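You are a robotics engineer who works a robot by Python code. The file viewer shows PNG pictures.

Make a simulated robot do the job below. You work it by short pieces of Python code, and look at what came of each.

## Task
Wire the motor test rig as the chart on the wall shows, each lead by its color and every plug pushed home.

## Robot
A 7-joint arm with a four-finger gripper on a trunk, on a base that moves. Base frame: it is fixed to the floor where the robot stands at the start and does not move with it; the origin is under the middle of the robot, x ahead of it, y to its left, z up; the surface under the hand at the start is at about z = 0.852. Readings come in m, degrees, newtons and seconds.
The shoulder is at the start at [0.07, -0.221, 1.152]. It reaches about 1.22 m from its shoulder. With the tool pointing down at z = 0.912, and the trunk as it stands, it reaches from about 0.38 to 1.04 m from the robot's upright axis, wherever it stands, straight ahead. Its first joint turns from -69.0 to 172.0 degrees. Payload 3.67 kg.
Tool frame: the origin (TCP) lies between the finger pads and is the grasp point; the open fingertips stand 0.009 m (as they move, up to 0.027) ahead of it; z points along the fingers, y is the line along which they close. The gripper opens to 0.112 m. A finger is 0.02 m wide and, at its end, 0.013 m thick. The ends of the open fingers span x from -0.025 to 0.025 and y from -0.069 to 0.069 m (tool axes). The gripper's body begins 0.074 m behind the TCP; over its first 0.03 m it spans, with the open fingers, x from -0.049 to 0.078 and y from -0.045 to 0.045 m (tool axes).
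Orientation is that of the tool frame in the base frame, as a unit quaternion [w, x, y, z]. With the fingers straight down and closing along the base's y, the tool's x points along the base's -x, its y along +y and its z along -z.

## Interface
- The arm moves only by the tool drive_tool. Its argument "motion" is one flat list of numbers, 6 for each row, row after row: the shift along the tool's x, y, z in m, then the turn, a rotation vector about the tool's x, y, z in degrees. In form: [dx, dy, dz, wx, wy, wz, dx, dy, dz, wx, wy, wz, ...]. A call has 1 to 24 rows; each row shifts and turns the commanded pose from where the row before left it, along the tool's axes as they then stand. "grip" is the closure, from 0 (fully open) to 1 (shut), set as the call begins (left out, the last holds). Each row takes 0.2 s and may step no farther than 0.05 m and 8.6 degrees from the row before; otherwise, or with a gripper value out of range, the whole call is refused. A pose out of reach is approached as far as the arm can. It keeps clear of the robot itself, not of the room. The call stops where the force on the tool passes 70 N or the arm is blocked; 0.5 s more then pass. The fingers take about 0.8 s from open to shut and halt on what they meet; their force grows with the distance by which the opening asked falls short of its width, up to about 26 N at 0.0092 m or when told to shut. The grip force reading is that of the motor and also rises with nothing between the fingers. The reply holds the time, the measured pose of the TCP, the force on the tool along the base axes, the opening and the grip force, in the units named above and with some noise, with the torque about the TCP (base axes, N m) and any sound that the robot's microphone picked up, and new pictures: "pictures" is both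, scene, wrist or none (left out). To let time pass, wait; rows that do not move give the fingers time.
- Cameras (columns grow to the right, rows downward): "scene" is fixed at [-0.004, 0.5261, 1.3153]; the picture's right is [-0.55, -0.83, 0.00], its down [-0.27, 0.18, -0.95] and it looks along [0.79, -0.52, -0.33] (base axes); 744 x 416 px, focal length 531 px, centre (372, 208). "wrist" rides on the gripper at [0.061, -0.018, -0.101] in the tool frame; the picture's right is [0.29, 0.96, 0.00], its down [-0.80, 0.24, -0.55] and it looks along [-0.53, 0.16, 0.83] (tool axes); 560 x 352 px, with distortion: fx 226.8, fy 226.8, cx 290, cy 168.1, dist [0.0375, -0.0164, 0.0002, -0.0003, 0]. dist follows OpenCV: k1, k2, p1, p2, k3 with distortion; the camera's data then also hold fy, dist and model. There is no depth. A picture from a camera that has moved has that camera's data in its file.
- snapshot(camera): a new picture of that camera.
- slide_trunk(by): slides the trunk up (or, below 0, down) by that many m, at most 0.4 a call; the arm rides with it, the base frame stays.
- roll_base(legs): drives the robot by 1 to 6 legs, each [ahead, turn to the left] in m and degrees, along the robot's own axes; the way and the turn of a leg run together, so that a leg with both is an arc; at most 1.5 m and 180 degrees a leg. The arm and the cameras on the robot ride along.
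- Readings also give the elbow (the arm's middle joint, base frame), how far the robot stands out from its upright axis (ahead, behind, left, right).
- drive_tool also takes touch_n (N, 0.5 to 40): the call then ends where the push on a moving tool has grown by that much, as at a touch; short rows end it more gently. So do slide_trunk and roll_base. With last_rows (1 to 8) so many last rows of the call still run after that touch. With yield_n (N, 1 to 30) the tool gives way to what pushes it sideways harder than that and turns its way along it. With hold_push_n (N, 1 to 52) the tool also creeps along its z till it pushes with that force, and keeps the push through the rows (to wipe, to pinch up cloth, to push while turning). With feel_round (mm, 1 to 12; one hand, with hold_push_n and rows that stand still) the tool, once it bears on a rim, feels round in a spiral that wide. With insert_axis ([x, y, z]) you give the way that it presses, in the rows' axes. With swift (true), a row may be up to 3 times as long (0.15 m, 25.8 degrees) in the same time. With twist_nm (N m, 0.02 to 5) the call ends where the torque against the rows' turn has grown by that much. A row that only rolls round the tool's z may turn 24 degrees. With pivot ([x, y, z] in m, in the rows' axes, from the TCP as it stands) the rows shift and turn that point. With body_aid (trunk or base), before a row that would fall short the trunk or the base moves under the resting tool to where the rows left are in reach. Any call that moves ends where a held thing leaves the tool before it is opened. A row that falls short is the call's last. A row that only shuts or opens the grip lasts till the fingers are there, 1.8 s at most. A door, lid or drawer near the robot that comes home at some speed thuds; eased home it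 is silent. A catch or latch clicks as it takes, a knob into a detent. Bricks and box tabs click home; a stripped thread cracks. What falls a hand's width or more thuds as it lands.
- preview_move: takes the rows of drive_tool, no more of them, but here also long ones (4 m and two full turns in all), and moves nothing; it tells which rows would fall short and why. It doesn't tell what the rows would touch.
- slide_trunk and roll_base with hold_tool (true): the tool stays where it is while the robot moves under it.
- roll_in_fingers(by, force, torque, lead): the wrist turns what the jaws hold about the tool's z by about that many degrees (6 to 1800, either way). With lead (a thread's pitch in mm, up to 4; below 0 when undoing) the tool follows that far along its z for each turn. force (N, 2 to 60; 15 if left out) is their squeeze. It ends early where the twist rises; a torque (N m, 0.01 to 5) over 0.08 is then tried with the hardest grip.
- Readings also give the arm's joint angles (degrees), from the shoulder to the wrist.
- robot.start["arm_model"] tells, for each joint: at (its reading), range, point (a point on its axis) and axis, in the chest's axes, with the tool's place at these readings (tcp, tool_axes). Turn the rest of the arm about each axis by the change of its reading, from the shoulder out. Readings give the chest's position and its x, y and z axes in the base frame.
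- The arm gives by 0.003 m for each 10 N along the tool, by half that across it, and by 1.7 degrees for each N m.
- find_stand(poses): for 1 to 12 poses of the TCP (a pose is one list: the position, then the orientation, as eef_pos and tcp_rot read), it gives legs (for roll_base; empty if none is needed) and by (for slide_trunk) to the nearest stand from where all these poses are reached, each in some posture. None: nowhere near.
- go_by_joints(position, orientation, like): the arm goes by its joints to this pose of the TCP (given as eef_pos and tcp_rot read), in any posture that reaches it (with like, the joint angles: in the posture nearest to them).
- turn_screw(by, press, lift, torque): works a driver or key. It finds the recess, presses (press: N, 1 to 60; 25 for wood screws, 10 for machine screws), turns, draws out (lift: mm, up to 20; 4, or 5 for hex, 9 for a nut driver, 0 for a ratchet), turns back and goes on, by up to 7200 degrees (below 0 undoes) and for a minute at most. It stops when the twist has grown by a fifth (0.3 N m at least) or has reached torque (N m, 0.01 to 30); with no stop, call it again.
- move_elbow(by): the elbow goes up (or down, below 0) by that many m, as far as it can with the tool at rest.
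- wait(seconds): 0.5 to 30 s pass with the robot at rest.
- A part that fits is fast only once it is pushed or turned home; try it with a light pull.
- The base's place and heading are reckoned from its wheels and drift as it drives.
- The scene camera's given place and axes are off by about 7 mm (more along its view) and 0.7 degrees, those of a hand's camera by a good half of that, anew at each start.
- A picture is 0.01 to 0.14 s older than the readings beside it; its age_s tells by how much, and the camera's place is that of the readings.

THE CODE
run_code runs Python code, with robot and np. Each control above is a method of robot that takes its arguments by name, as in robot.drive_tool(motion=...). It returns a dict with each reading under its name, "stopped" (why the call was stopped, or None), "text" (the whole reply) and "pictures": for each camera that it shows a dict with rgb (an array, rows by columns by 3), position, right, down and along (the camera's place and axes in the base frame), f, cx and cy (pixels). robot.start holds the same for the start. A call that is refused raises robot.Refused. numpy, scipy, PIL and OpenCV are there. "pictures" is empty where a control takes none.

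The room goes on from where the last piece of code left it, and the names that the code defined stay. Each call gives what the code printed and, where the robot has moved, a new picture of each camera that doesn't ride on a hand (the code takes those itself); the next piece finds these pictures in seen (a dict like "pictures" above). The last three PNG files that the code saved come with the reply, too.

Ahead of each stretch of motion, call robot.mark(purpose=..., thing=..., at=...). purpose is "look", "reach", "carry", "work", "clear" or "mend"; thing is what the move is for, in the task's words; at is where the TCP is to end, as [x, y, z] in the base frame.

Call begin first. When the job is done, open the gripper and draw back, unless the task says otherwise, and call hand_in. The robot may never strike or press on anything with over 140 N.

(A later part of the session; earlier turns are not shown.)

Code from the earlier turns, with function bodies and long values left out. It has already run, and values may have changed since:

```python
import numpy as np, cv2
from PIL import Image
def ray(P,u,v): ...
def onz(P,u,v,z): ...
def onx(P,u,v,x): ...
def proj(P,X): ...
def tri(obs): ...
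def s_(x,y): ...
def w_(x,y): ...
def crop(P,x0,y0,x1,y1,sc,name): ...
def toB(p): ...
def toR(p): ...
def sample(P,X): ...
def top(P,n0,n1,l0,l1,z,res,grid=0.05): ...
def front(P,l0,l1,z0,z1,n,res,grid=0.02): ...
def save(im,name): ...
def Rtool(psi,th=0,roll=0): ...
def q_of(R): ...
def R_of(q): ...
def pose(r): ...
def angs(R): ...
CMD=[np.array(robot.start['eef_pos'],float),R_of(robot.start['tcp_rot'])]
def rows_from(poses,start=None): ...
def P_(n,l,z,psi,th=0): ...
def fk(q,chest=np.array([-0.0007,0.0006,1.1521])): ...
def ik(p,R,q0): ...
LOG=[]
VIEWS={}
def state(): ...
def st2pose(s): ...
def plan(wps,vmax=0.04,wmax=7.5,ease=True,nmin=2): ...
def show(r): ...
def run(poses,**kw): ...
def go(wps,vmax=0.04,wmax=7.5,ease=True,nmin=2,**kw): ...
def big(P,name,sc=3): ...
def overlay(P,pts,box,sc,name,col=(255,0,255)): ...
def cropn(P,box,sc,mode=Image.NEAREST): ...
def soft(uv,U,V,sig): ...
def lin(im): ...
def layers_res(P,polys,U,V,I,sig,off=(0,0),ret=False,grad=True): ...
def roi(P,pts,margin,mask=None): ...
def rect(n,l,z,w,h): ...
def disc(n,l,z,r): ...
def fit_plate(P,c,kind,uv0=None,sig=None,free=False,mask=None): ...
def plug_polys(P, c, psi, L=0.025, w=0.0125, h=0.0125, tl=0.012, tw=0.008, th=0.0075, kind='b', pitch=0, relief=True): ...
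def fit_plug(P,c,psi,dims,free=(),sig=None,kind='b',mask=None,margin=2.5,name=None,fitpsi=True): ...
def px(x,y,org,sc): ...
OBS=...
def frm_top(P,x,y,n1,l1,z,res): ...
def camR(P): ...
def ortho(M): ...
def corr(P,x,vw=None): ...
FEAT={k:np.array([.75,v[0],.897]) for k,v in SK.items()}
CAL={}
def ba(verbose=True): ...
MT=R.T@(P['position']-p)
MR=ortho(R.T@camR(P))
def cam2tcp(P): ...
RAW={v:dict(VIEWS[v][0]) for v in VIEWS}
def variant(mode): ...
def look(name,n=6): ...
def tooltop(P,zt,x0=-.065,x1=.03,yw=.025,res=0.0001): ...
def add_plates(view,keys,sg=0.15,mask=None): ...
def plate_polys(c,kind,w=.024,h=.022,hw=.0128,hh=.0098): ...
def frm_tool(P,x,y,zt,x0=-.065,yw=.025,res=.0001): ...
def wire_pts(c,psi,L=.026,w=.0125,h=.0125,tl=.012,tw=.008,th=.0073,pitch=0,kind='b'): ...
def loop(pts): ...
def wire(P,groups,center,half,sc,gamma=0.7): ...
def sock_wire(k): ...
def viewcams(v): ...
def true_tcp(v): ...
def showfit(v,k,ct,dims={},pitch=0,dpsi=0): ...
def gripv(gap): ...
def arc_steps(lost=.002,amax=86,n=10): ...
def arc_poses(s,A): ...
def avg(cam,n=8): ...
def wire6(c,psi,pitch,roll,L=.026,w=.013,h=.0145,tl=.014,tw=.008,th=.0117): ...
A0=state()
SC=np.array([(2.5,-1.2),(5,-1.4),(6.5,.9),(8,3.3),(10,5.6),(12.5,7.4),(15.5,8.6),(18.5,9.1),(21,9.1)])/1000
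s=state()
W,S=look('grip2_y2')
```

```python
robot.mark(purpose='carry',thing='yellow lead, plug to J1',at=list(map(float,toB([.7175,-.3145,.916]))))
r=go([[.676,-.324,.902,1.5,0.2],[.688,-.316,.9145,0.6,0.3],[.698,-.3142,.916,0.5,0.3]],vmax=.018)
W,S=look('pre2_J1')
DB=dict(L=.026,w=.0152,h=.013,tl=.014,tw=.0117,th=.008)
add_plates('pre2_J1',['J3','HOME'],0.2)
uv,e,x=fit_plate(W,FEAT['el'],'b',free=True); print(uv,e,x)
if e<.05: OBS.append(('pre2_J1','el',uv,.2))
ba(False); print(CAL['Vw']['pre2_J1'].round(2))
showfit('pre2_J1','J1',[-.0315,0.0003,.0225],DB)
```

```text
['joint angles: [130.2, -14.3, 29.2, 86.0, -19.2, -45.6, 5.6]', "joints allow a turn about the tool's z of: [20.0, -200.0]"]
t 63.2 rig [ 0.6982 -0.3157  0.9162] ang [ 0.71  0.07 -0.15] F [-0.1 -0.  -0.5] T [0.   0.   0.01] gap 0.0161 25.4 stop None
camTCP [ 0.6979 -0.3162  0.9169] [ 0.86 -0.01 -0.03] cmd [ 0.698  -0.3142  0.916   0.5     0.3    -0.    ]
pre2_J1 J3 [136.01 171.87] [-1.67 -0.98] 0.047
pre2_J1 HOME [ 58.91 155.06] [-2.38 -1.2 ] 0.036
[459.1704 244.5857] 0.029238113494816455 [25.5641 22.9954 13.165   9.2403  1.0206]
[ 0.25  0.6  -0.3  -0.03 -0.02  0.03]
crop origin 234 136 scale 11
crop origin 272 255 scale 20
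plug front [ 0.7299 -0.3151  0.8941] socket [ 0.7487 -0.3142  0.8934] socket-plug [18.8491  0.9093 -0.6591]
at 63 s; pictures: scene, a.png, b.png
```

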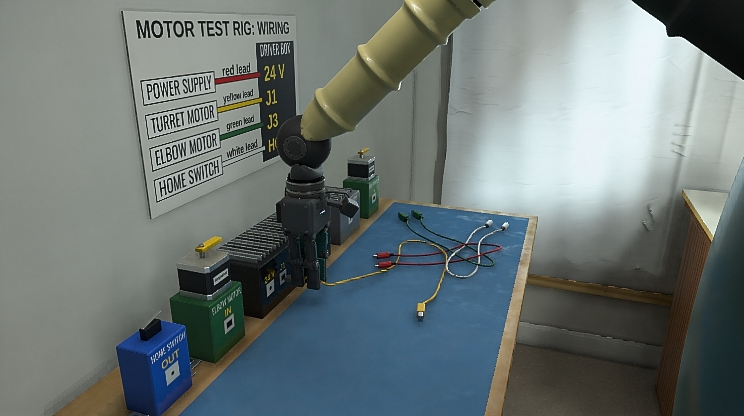

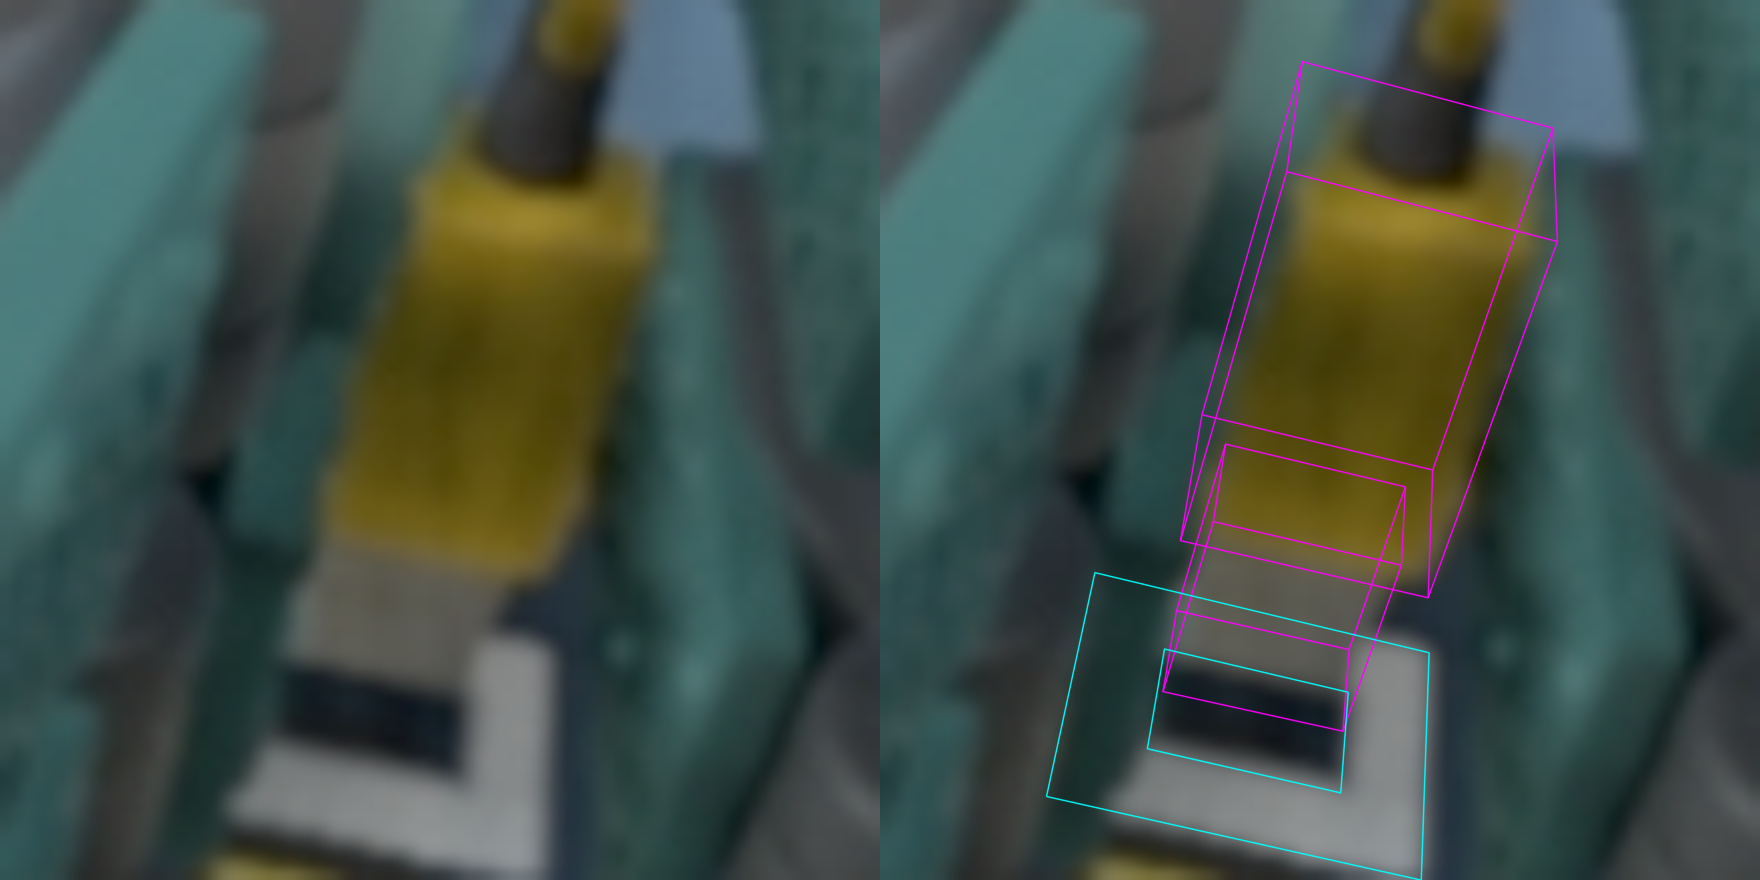

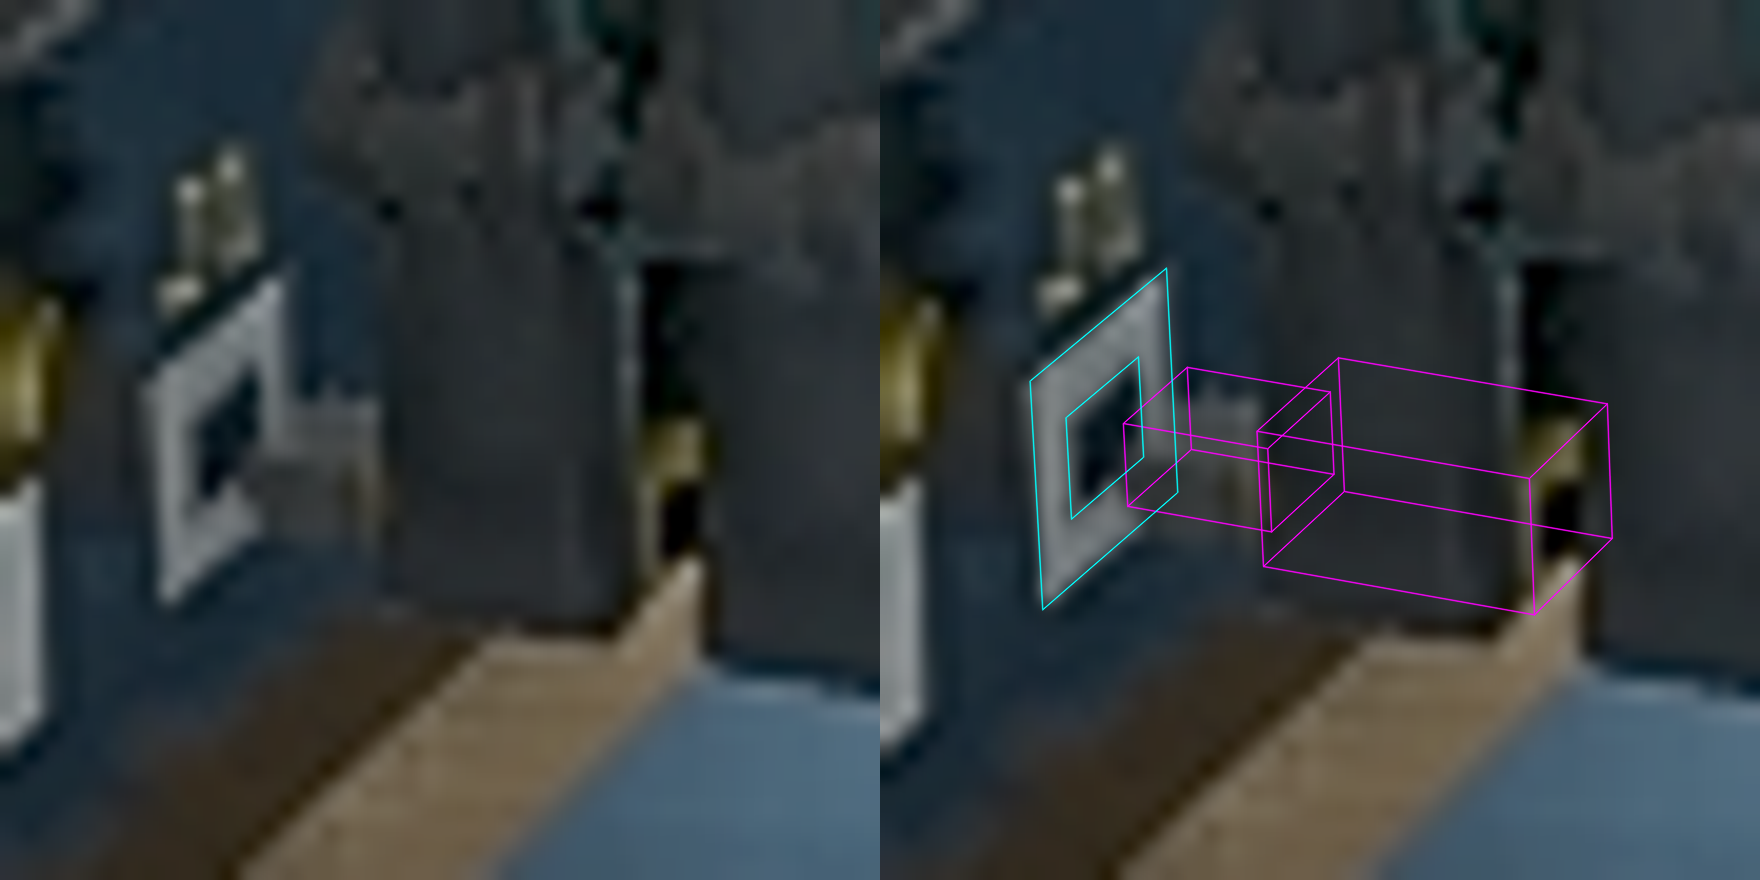

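```python
robot.mark(purpose='work',thing='yellow plug into J1',at=list(map(float,toB([.716,-.3145,.915]))))
s=state(); s0=s.copy(); d=np.array([0,.0011,-.0007,-.2,3,0])
ws=[s+d*.6+[.0003,0,0,0,0,0],s+d+[.001,0,0,0,0,0]]+[s+d+[.001+.003*i,0,0,0,0,0] for i in range(1,8)]
r=run([st2pose(w) for w in ws],touch_n=8)
W,S=look('in2_J1')
showfit('in2_J1','J1',[-.0315,0.0003,.024],DB,pitch=-3)
```

```text
time_s: 65.2
eef_pos: [0.7558, 0.1743, 0.9148]
tcp_rot: [0.024, -0.318, 0.948, 0.009]
ft_force: [2.1, -1.7, -0.9]
wrist_torque: [-0.02, -0.02, -0.07]
finger_gap: 0.0161
grasp_force: 25.8
joint angles: [130.3, -14.5, 29.1, 86.2, -19.3, -42.4, 6.2]
elbow: [0.4703, -0.0748, 1.448]
joints allow a turn about the tool's z of: [20.0, -210.0]
trunk travel left (down, up): [-0.6, 0.24]
robot x, y, heading: [-0.0023, -0.0016, 0.2]
stands out: [0.817, 0.28, 0.3, 0.303]
chest position: [0.0011, -0.001, 1.1519]
chest axes: [[1.0, 0.0003, -0.0004], [-0.0003, 1.0, 0.0003], [0.0004, -0.0003, 1.0]]
stopped in row 8: the force on the tool changed by as much as was asked; the commanded pose now lies on the row's line, as far along as the tool got
t 65.2 rig [ 0.7093 -0.3138  0.9148] ang [0.24 2.94 0.1 ] F [ 0.7 -2.6 -0.9] T [-0.03 -0.   -0.07] gap 0.0161 25.8 stop stopped in row 8: the force on the tool changed by as much as was asked; the commanded pose now lies on the row's line, as far along as the tool got
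camTCP [ 0.7098 -0.314   0.917 ] [0.32 2.98 0.19] cmd [ 0.7093 -0.3138  0.9148  0.24    2.935   0.1031]
crop origin 234 135 scale 11
crop origin 265 254 scale 20
plug front [ 0.7425 -0.3135  0.8947] socket [ 0.7487 -0.3142  0.8934] socket-plug [ 6.271  -0.6826 -1.2869]
at 65 s; pictures: scene, a.png, b.png
```

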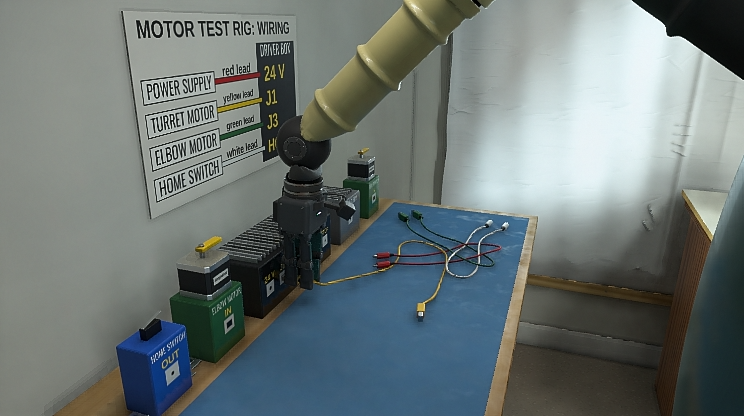

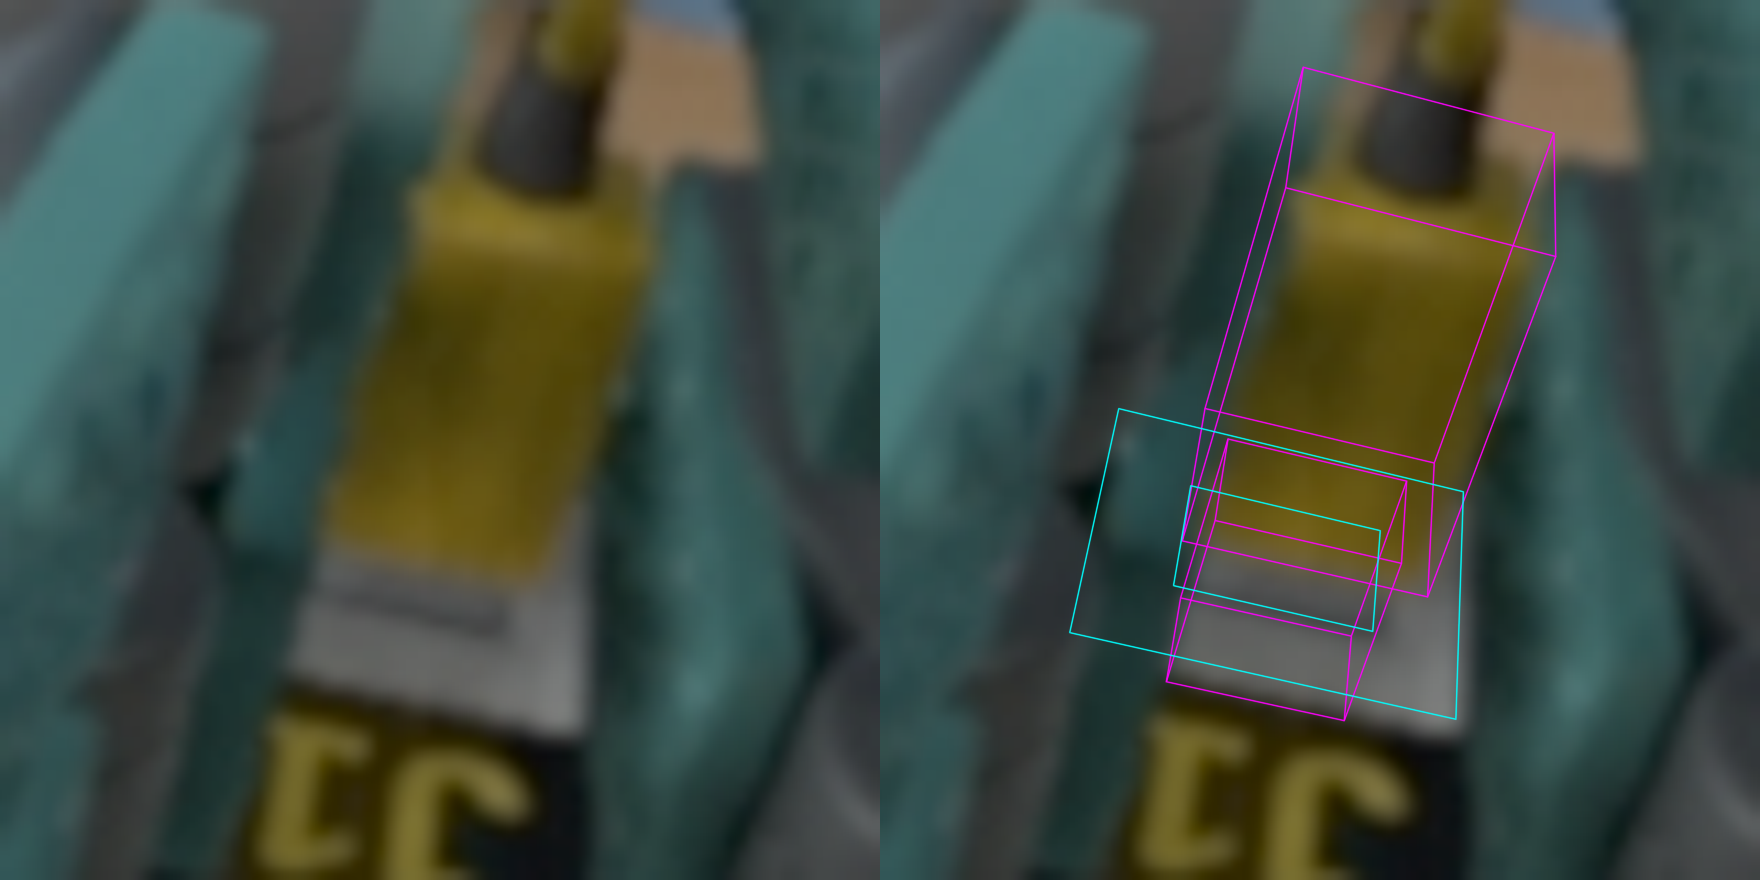

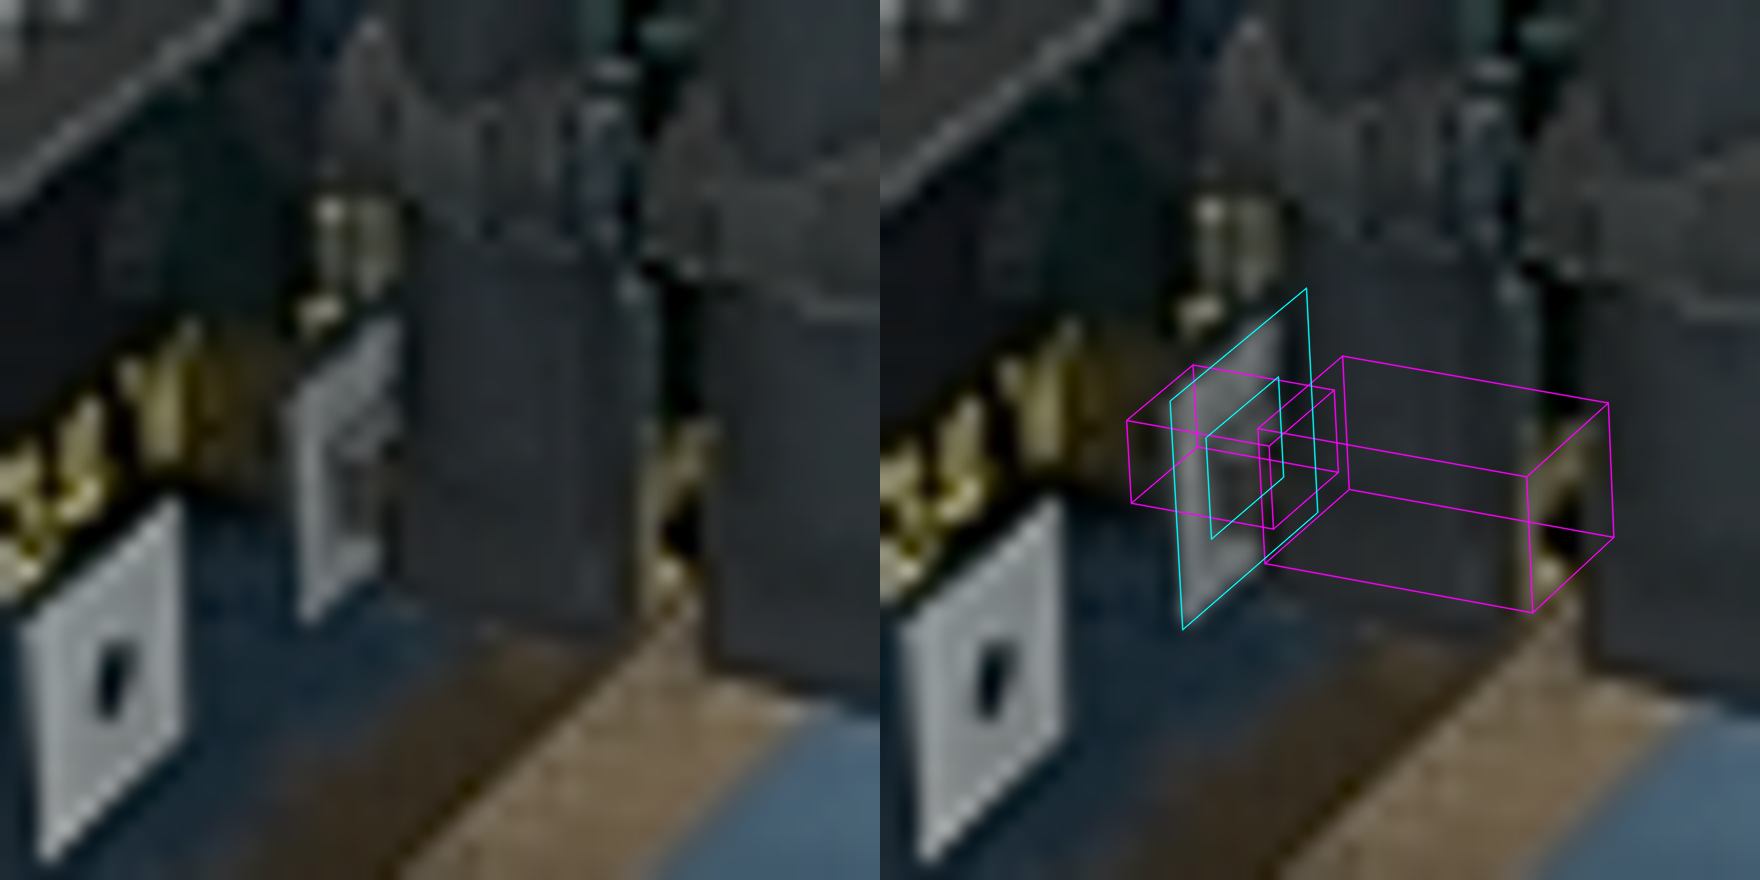

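```python
def axis_tool(psi=0.5):
    p=np.radians(psi); return [float(v) for v in (CMD[1].T@toB([np.cos(p),np.sin(p),0])).round(4)]
def short(r):
    print([l for l in r['text'].split('\n') if not any(l.startswith(k) for k in ['time_s','eef_pos','tcp_rot','ft_force','wrist_torque','finger_gap','grasp_force','elbow','trunk travel','robot x','stands out','chest','joint'])])
def run(poses,**kw):
    assert len(poses)<=24,len(poses)
    r=robot.drive_tool(motion=rows_from(poses),**kw); LOG.append(r)
    if r['stopped'] or 'hold_push_n' in kw or 'yield_n' in kw: CMD[0],CMD[1]=pose(r)
    else: CMD[0],CMD[1]=poses[-1]
    short(r); show(r); return r
s=state()
r=run([st2pose(s+[0,-.0004,-.0001,0,0,0])]*5,hold_push_n=20,insert_axis=axis_tool())
W,S=look('home_J1')
showfit('home_J1','J1',[-.0315,0.0003,.024],DB,pitch=-3)
```

```text
['mean force: [-8.11, -8.48, 2.49]', 'heard: snap']
t 66.5 rig [ 0.7148 -0.3137  0.9167] ang [0.35 2.43 0.03] F [-13.6  -2.5   2.1] T [-0.04  0.23 -0.06] gap 0.0161 25.9 stop None
camTCP [ 0.714  -0.3133  0.9173] [ 0.39  2.37 -0.04] cmd [ 0.7148 -0.3137  0.9167  0.3466  2.427   0.0293]
crop origin 234 135 scale 11
crop origin 263 254 scale 20
plug front [ 0.7465 -0.3128  0.8946] socket [ 0.7487 -0.3142  0.8934] socket-plug [ 2.2824 -1.3706 -1.1825]
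at 67 s; pictures: scene, a.png, b.png
```

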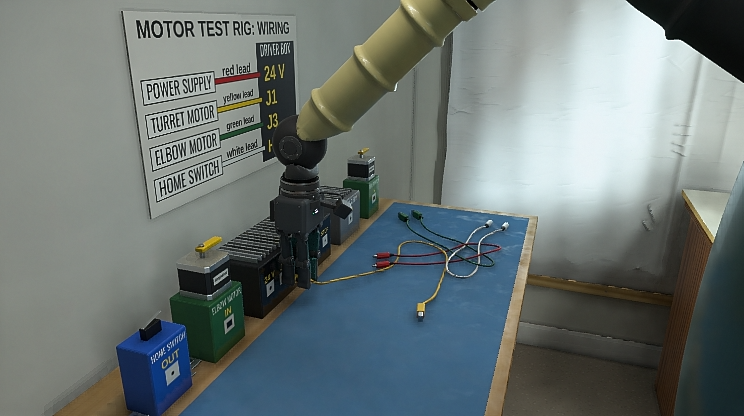

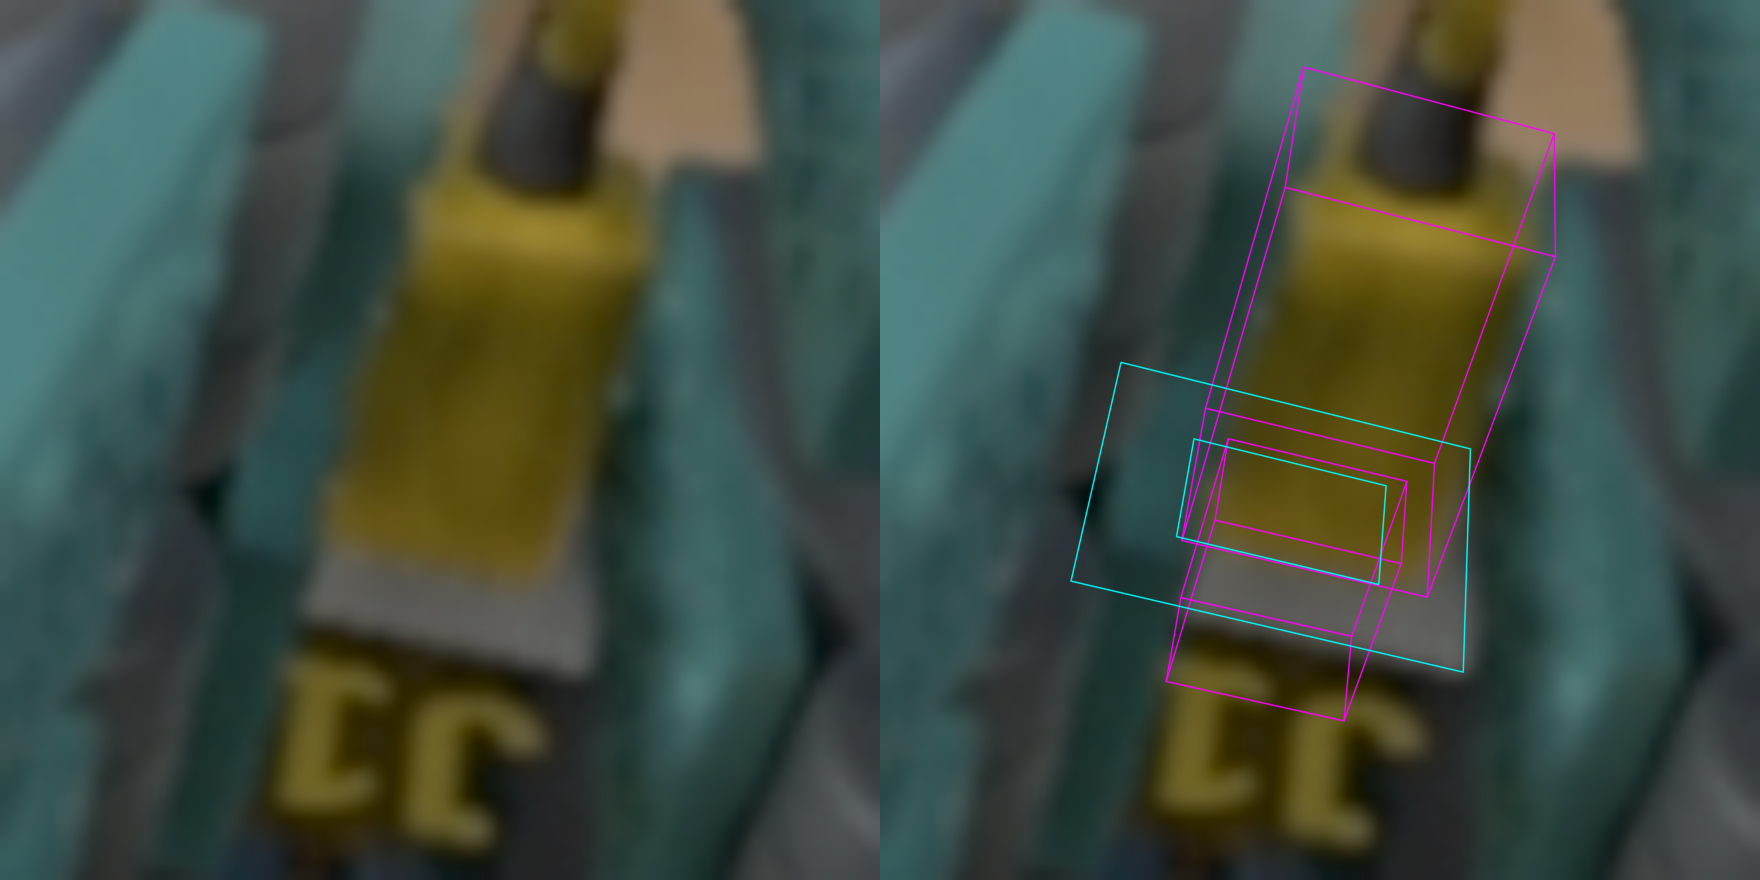

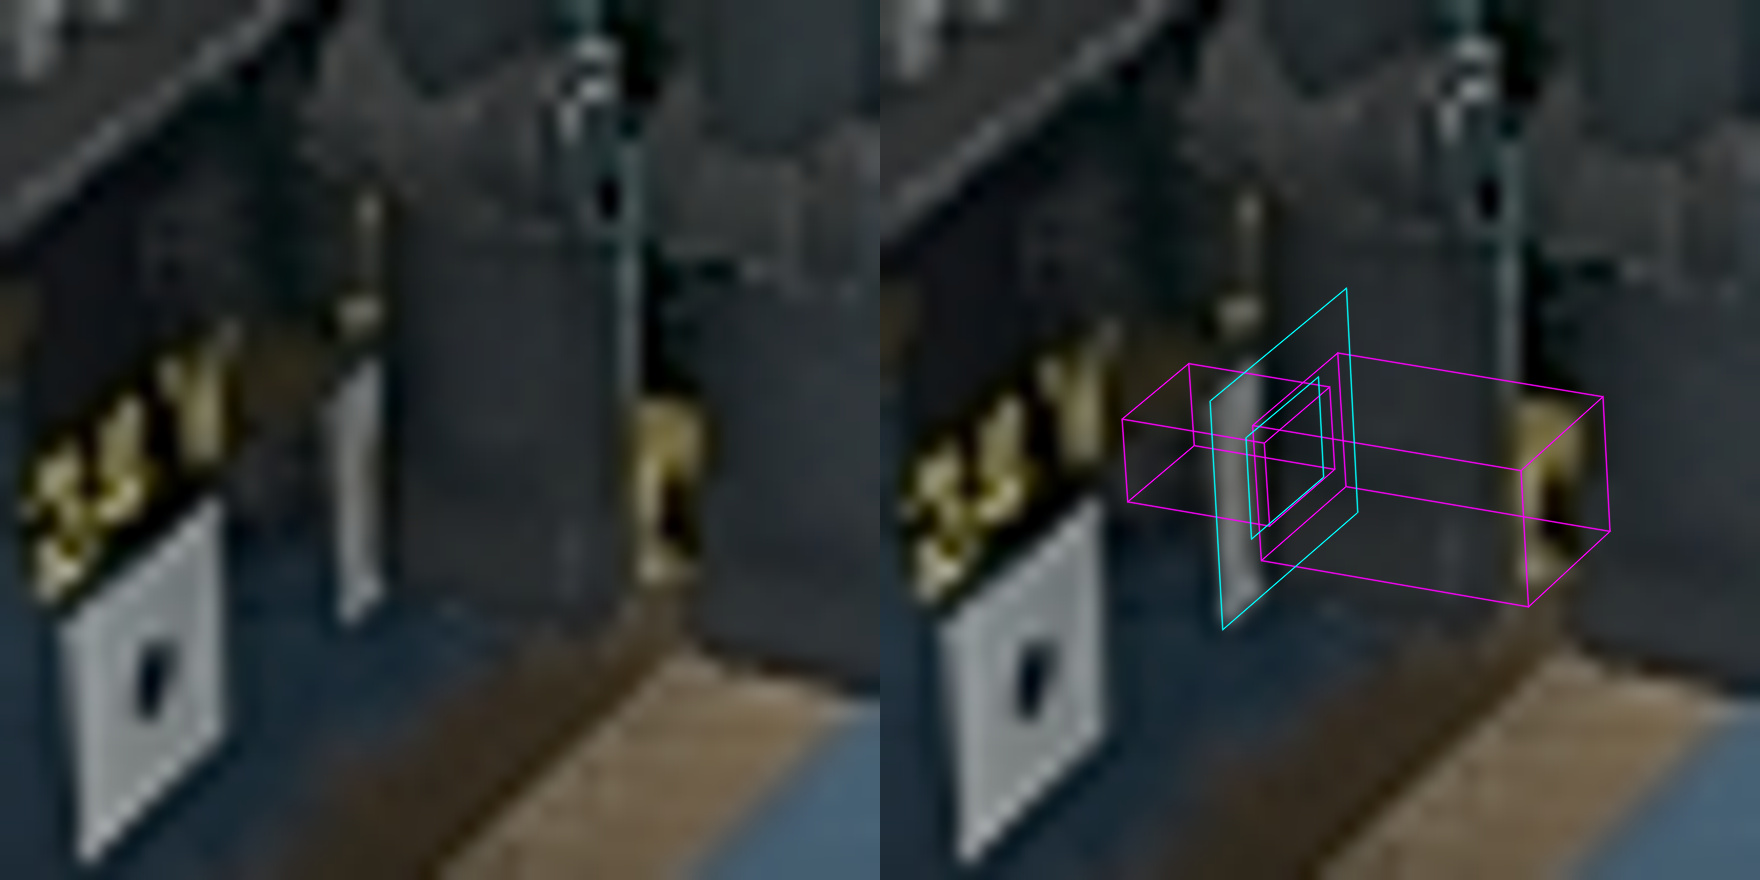

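```python
r=run([tuple(CMD)]*3,hold_push_n=20,insert_axis=axis_tool())
W,S=look('push_J1'); a=wire(W,[],FEAT['J1'],22,14)[:,:616]
s=state()
r=run([st2pose(s+[-.003,0,0,0,0,0]),st2pose(s+[-.0055,0,0,0,0,0]),st2pose(s+[-.0055,0,0,0,0,0])])
W,S=look('pull_J1'); b=wire(W,[],FEAT['J1'],22,14)[:,:616]
save(np.hstack([cropn(VIEWS[v][0],(245,160,305,215),10,Image.BICUBIC) for v in ['home_J1','push_J1','pull_J1']]),'a.png')
```

```text
['mean force: [-13.22, -12.79, 5.55]']
t 67.3 rig [ 0.7149 -0.3136  0.9167] ang [ 0.49  2.28 -0.05] F [-20.   -3.    5.5] T [-0.05  0.25 -0.06] gap 0.0161 25.4 stop None
camTCP [ 0.7149 -0.3148  0.9171] [ 0.34  2.3  -0.07] cmd [ 0.7149 -0.3136  0.9167  0.4903  2.2834 -0.0456]
crop origin 250 158 scale 14
[]
t 68.4 rig [ 0.7146 -0.3136  0.9163] ang [ 0.34  3.01 -0.04] F [-4.  -2.7  2.6] T [-0.03  0.02 -0.11] gap 0.0161 26.1 stop None
camTCP [ 0.7136 -0.3139  0.9159] [ 0.35  2.88 -0.04] cmd [ 0.7094 -0.3136  0.9167  0.4903  2.2834 -0.0456]
crop origin 248 160 scale 14
at 68 s; pictures: scene, a.png
```

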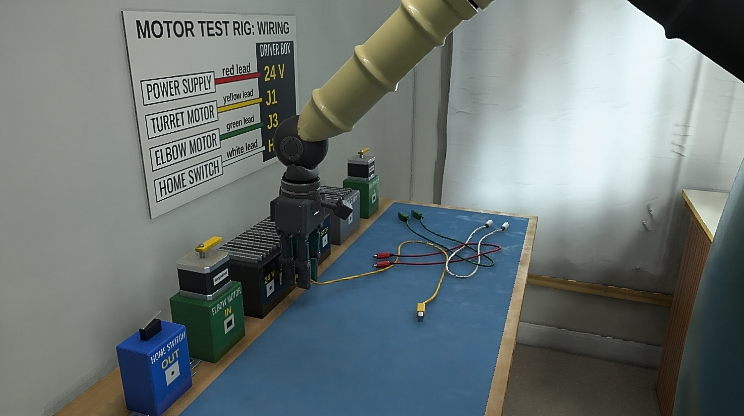

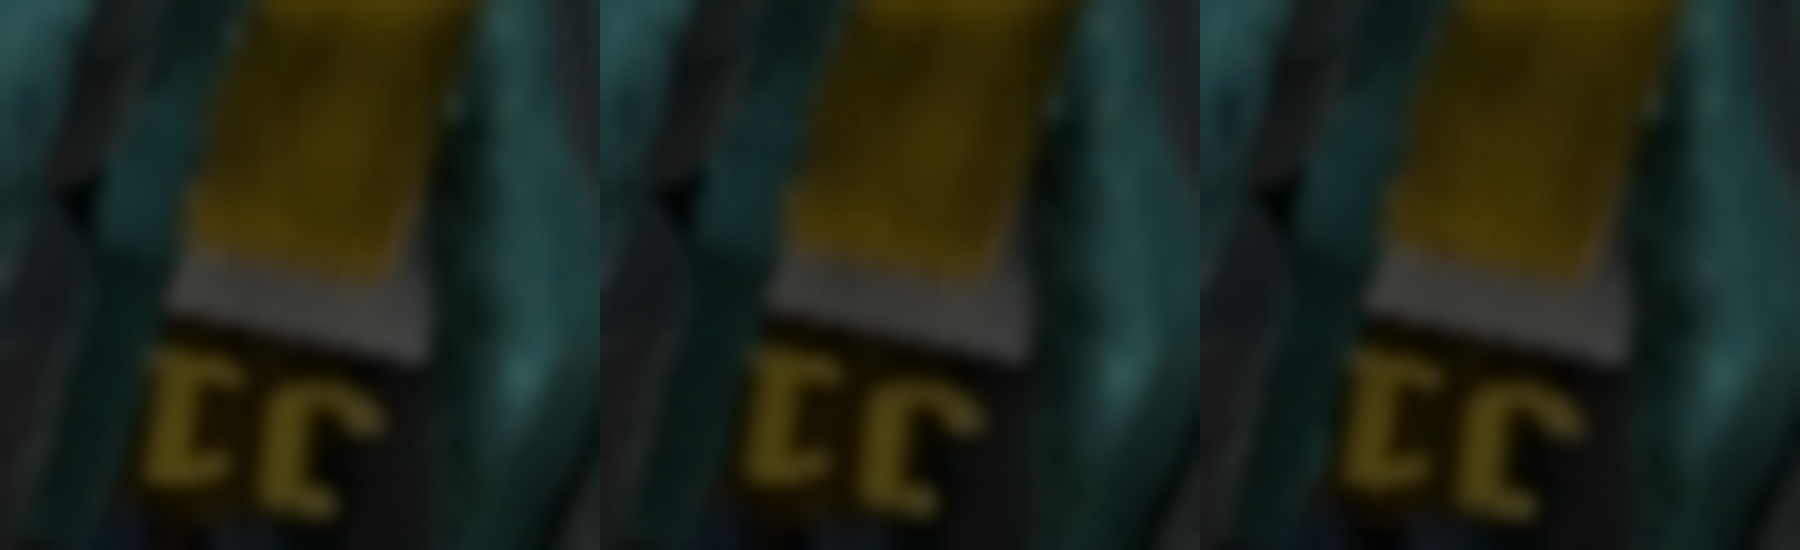

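```python
s=state()
r=run([st2pose(s+[-.0027,-.0004,0,0,0,0])]*3)
W,S=look('pull2_J1')
save(np.hstack([cropn(VIEWS[v][0],(245,160,305,215),10,Image.BICUBIC) for v in ['push_J1','pull2_J1']]),'a.png')
for v in VIEWS:
    if v not in RAW: RAW[v]=dict(VIEWS[v][0]); RAW[v]['tcp']=RAW[v]['read']
for mode in ['cam','tcp']:
    variant(mode); print('\n==',mode); ba(); print({k:v.round(2) for k,v in CAL['Vw'].items()})
S=corr(VIEWS['pull2_J1'][1],CAL['xs'])
save(top(S,0.33,0.78,-0.92,-0.2,0.857,0.0004),'b.png')
```

```text
['mean force: [2.13, -0.46, 3.22]']
t 69.1 rig [ 0.713  -0.3144  0.9164] ang [0.39 3.19 0.13] F [ 1.4 -1.2  3.3] T [ 0.01 -0.1   0.01] gap 0.0161 25.6 stop None
camTCP [ 0.7137 -0.3144  0.9162] [0.41 3.19 0.08] cmd [ 0.7067 -0.314   0.9167  0.4903  2.2834 -0.0456]

== cam
FT mid1 W 0.025 -1 [-0.24 -1.6 ]
cost 25.159666604014447 87
wrist [2.37 0.73 0.02 0.05 0.11 0.13] [0.26 0.38 0.65 0.11 0.1  0.14]
scene [-1.01 -0.05  4.22 -0.19 -0.44 -0.62]
tip [26.71  0.38] plane [749.66 -10.73 893.42] [0.47 2.87 0.77]
hs [ 0.7457 -0.0254  0.8934]; el [ 0.7469 -0.1502  0.8934]; 24 [ 0.7483 -0.2702  0.8934]; J1 [ 0.7487 -0.3142  0.8934]; J2 [ 0.7492 -0.3582  0.8934]; J3 [ 0.7496 -0.4022  0.8934]; HOME [ 0.7502 -0.4462  0.8934]; STOP [ 0.7507 -0.4902  0.8934]; ps [ 0.7521 -0.6302  0.8934]; tur [ 0.7538 -0.7904  0.8934]; y2top [ 0.5459 -0.3383  0.865 ]; y1top [ 0.5065 -0.3468  0.8653]; {'mid1': array([-0.24, -0.05,  0.2 , -0.02,  0.01, -0.09]), 'pre2_J1': array([ 0.25,  0.6 , -0.3 , -0.03, -0.02,  0.03]), 'pre_J1': array([ 0.31, -0.12,  0.91,  0.02, -0.03,  0.02]), 'pre_y2': array([-0.65, -0.66, -0.25, -0.02,  0.01,  0.02]), 'start': array([ 0.2 ,  0.2 , -0.29,  0.04,  0.01,  0.03])}

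== tcp
FT mid1 W 0.025 -1 [-0.11 -1.3 ]
cost 21.137920474395834 87
wrist [ 2.19  0.86 -0.54  0.09  0.16  0.15] [0.26 0.38 0.66 0.1  0.1  0.14]
scene [-1.94 -2.34  0.75 -0.3  -0.36 -0.72]
tip [26.73  0.42] plane [749.59  -8.93 893.24] [0.47 2.85 0.75]
hs [ 0.7463 -0.0246  0.8932]; el [ 0.7473 -0.1498  0.8932]; 24 [ 0.7484 -0.27    0.8933]; J1 [ 0.7488 -0.3141  0.8932]; J2 [ 0.7492 -0.3582  0.8932]; J3 [ 0.7496 -0.4023  0.8932]; HOME [ 0.75   -0.4464  0.8932]; STOP [ 0.7504 -0.4905  0.8933]; ps [ 0.7517 -0.6307  0.8932]; tur [ 0.7531 -0.7908  0.8932]; y2top [ 0.5448 -0.3382  0.8657]; y1top [ 0.5057 -0.3468  0.8656]; {'mid1': array([-0.5 ,  0.21,  0.39,  0.05,  0.08, -0.03]), 'pre2_J1': array([ 0.17,  0.36, -0.06,  0.02,  0.01,  0.03]), 'pre_J1': array([-0.03, -0.58,  0.26, -0.1 , -0.07,  0.06]), 'pre_y2': array([ 0.1 , -0.04, -0.45, -0.01, -0.02, -0.  ]), 'start': array([ 0.19, -0.02, -0.16,  0.02,  0.  , -0.04])}
at 69 s; pictures: scene, a.png, b.png
```

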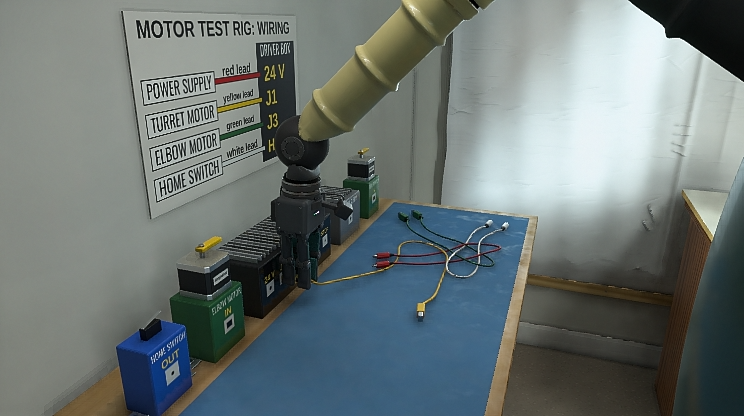

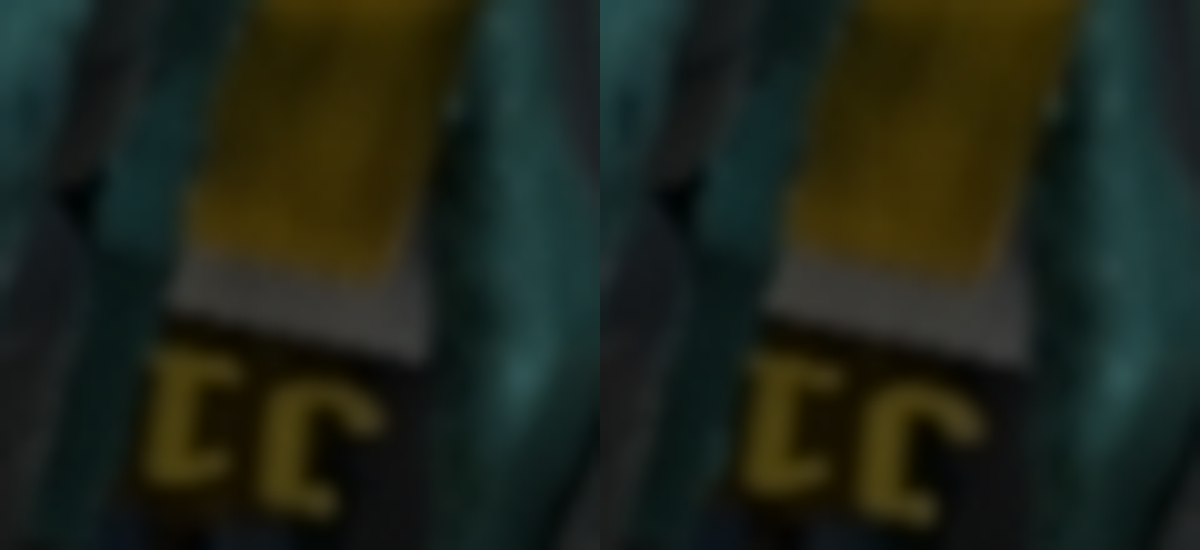

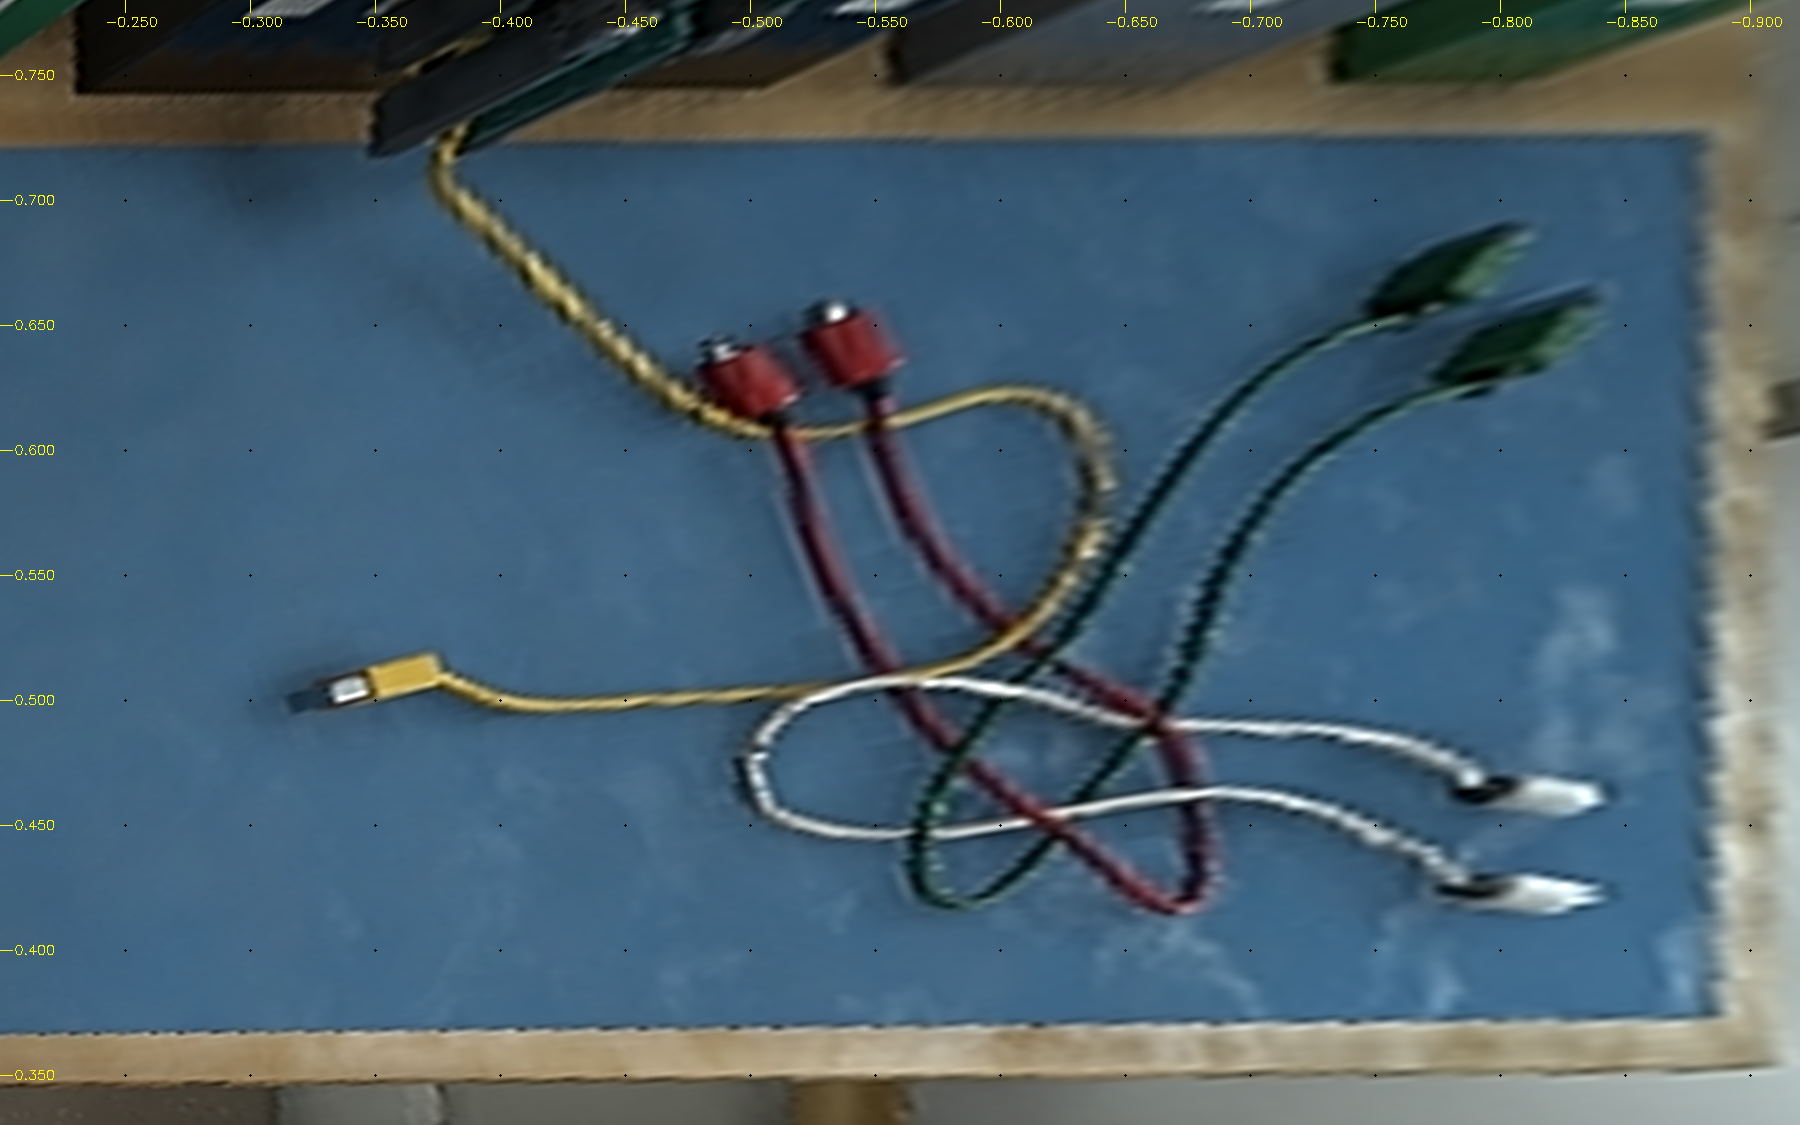

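```python
def look(name,n=6):
    Wv=avg('wrist',n); Sv=avg('scene',n); ct=cam2tcp(Wv); p,R=pose(LOG[-1])
    Wv['camtcp']=ct; Wv['read']=(p,R); Wv['tcp']=(p,R); Wv['position']=p+R@MT; Wv['right'],Wv['down'],Wv['along']=(R@MR).T
    Wv['cmd']=(CMD[0].copy(),CMD[1].copy()); Wv['gap']=LOG[-1]['finger_gap']; VIEWS[name]=(Wv,Sv)
    print('cam-read mm',(toR(ct[0]-p)*1000).round(1),'cmd',state().round(4))
    return corr(Wv,CAL['xw']),corr(Sv,CAL['xs'])
def sync(): CMD[0],CMD[1]=pose(LOG[-1])
def mark(purpose,thing,at): robot.mark(purpose=purpose,thing=thing,at=[float(v) for v in toB(at)])
sync(); s=state()
mark('clear','yellow plug in J1',s[:3]+[-.01,0,.035])
r=run([st2pose(s+[0,0,.0003,0,0,0]),st2pose(s+[-.001,0,.006,0,0,0]),st2pose(s+[-.006,0,.024,0,-1,0])],grip=gripv(.028))
mark('reach','red lead, first plug',[.625,-.546,.883])
r=go([[.675,-.37,.968,7,0],[.63,-.52,.955,26,0],[.622,-.547,.918,30,0]])
W,S=look('pre_r2'); big(W,'w.png')
save(top(W,0.57,0.69,-0.60,-0.46,0.8605,0.0001,0.01),'a.png')
overlay(S,[],(270,235,410,310),10,'b.png');
```

```text
[]
t 70.4 rig [ 0.705  -0.3149  0.9381] ang [ 0.34  2.35 -0.19] F [ 0.2 -0.   0.6] T [ 0.    0.02 -0.01] gap 0.0281 0.1 stop None
[]
t 72.7 rig [ 0.6207 -0.5454  0.9184] ang [29.99 -0.19  0.13] F [ 0.5  0.4 -0.3] T [-0.01  0.02 -0.02] gap 0.0281 0.0 stop None
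cam-read mm [ 0.2 -0.9  0.6] cmd [ 0.622 -0.547  0.918 30.     0.     0.   ]
at 73 s; pictures: scene, w.png, a.png, b.png
```

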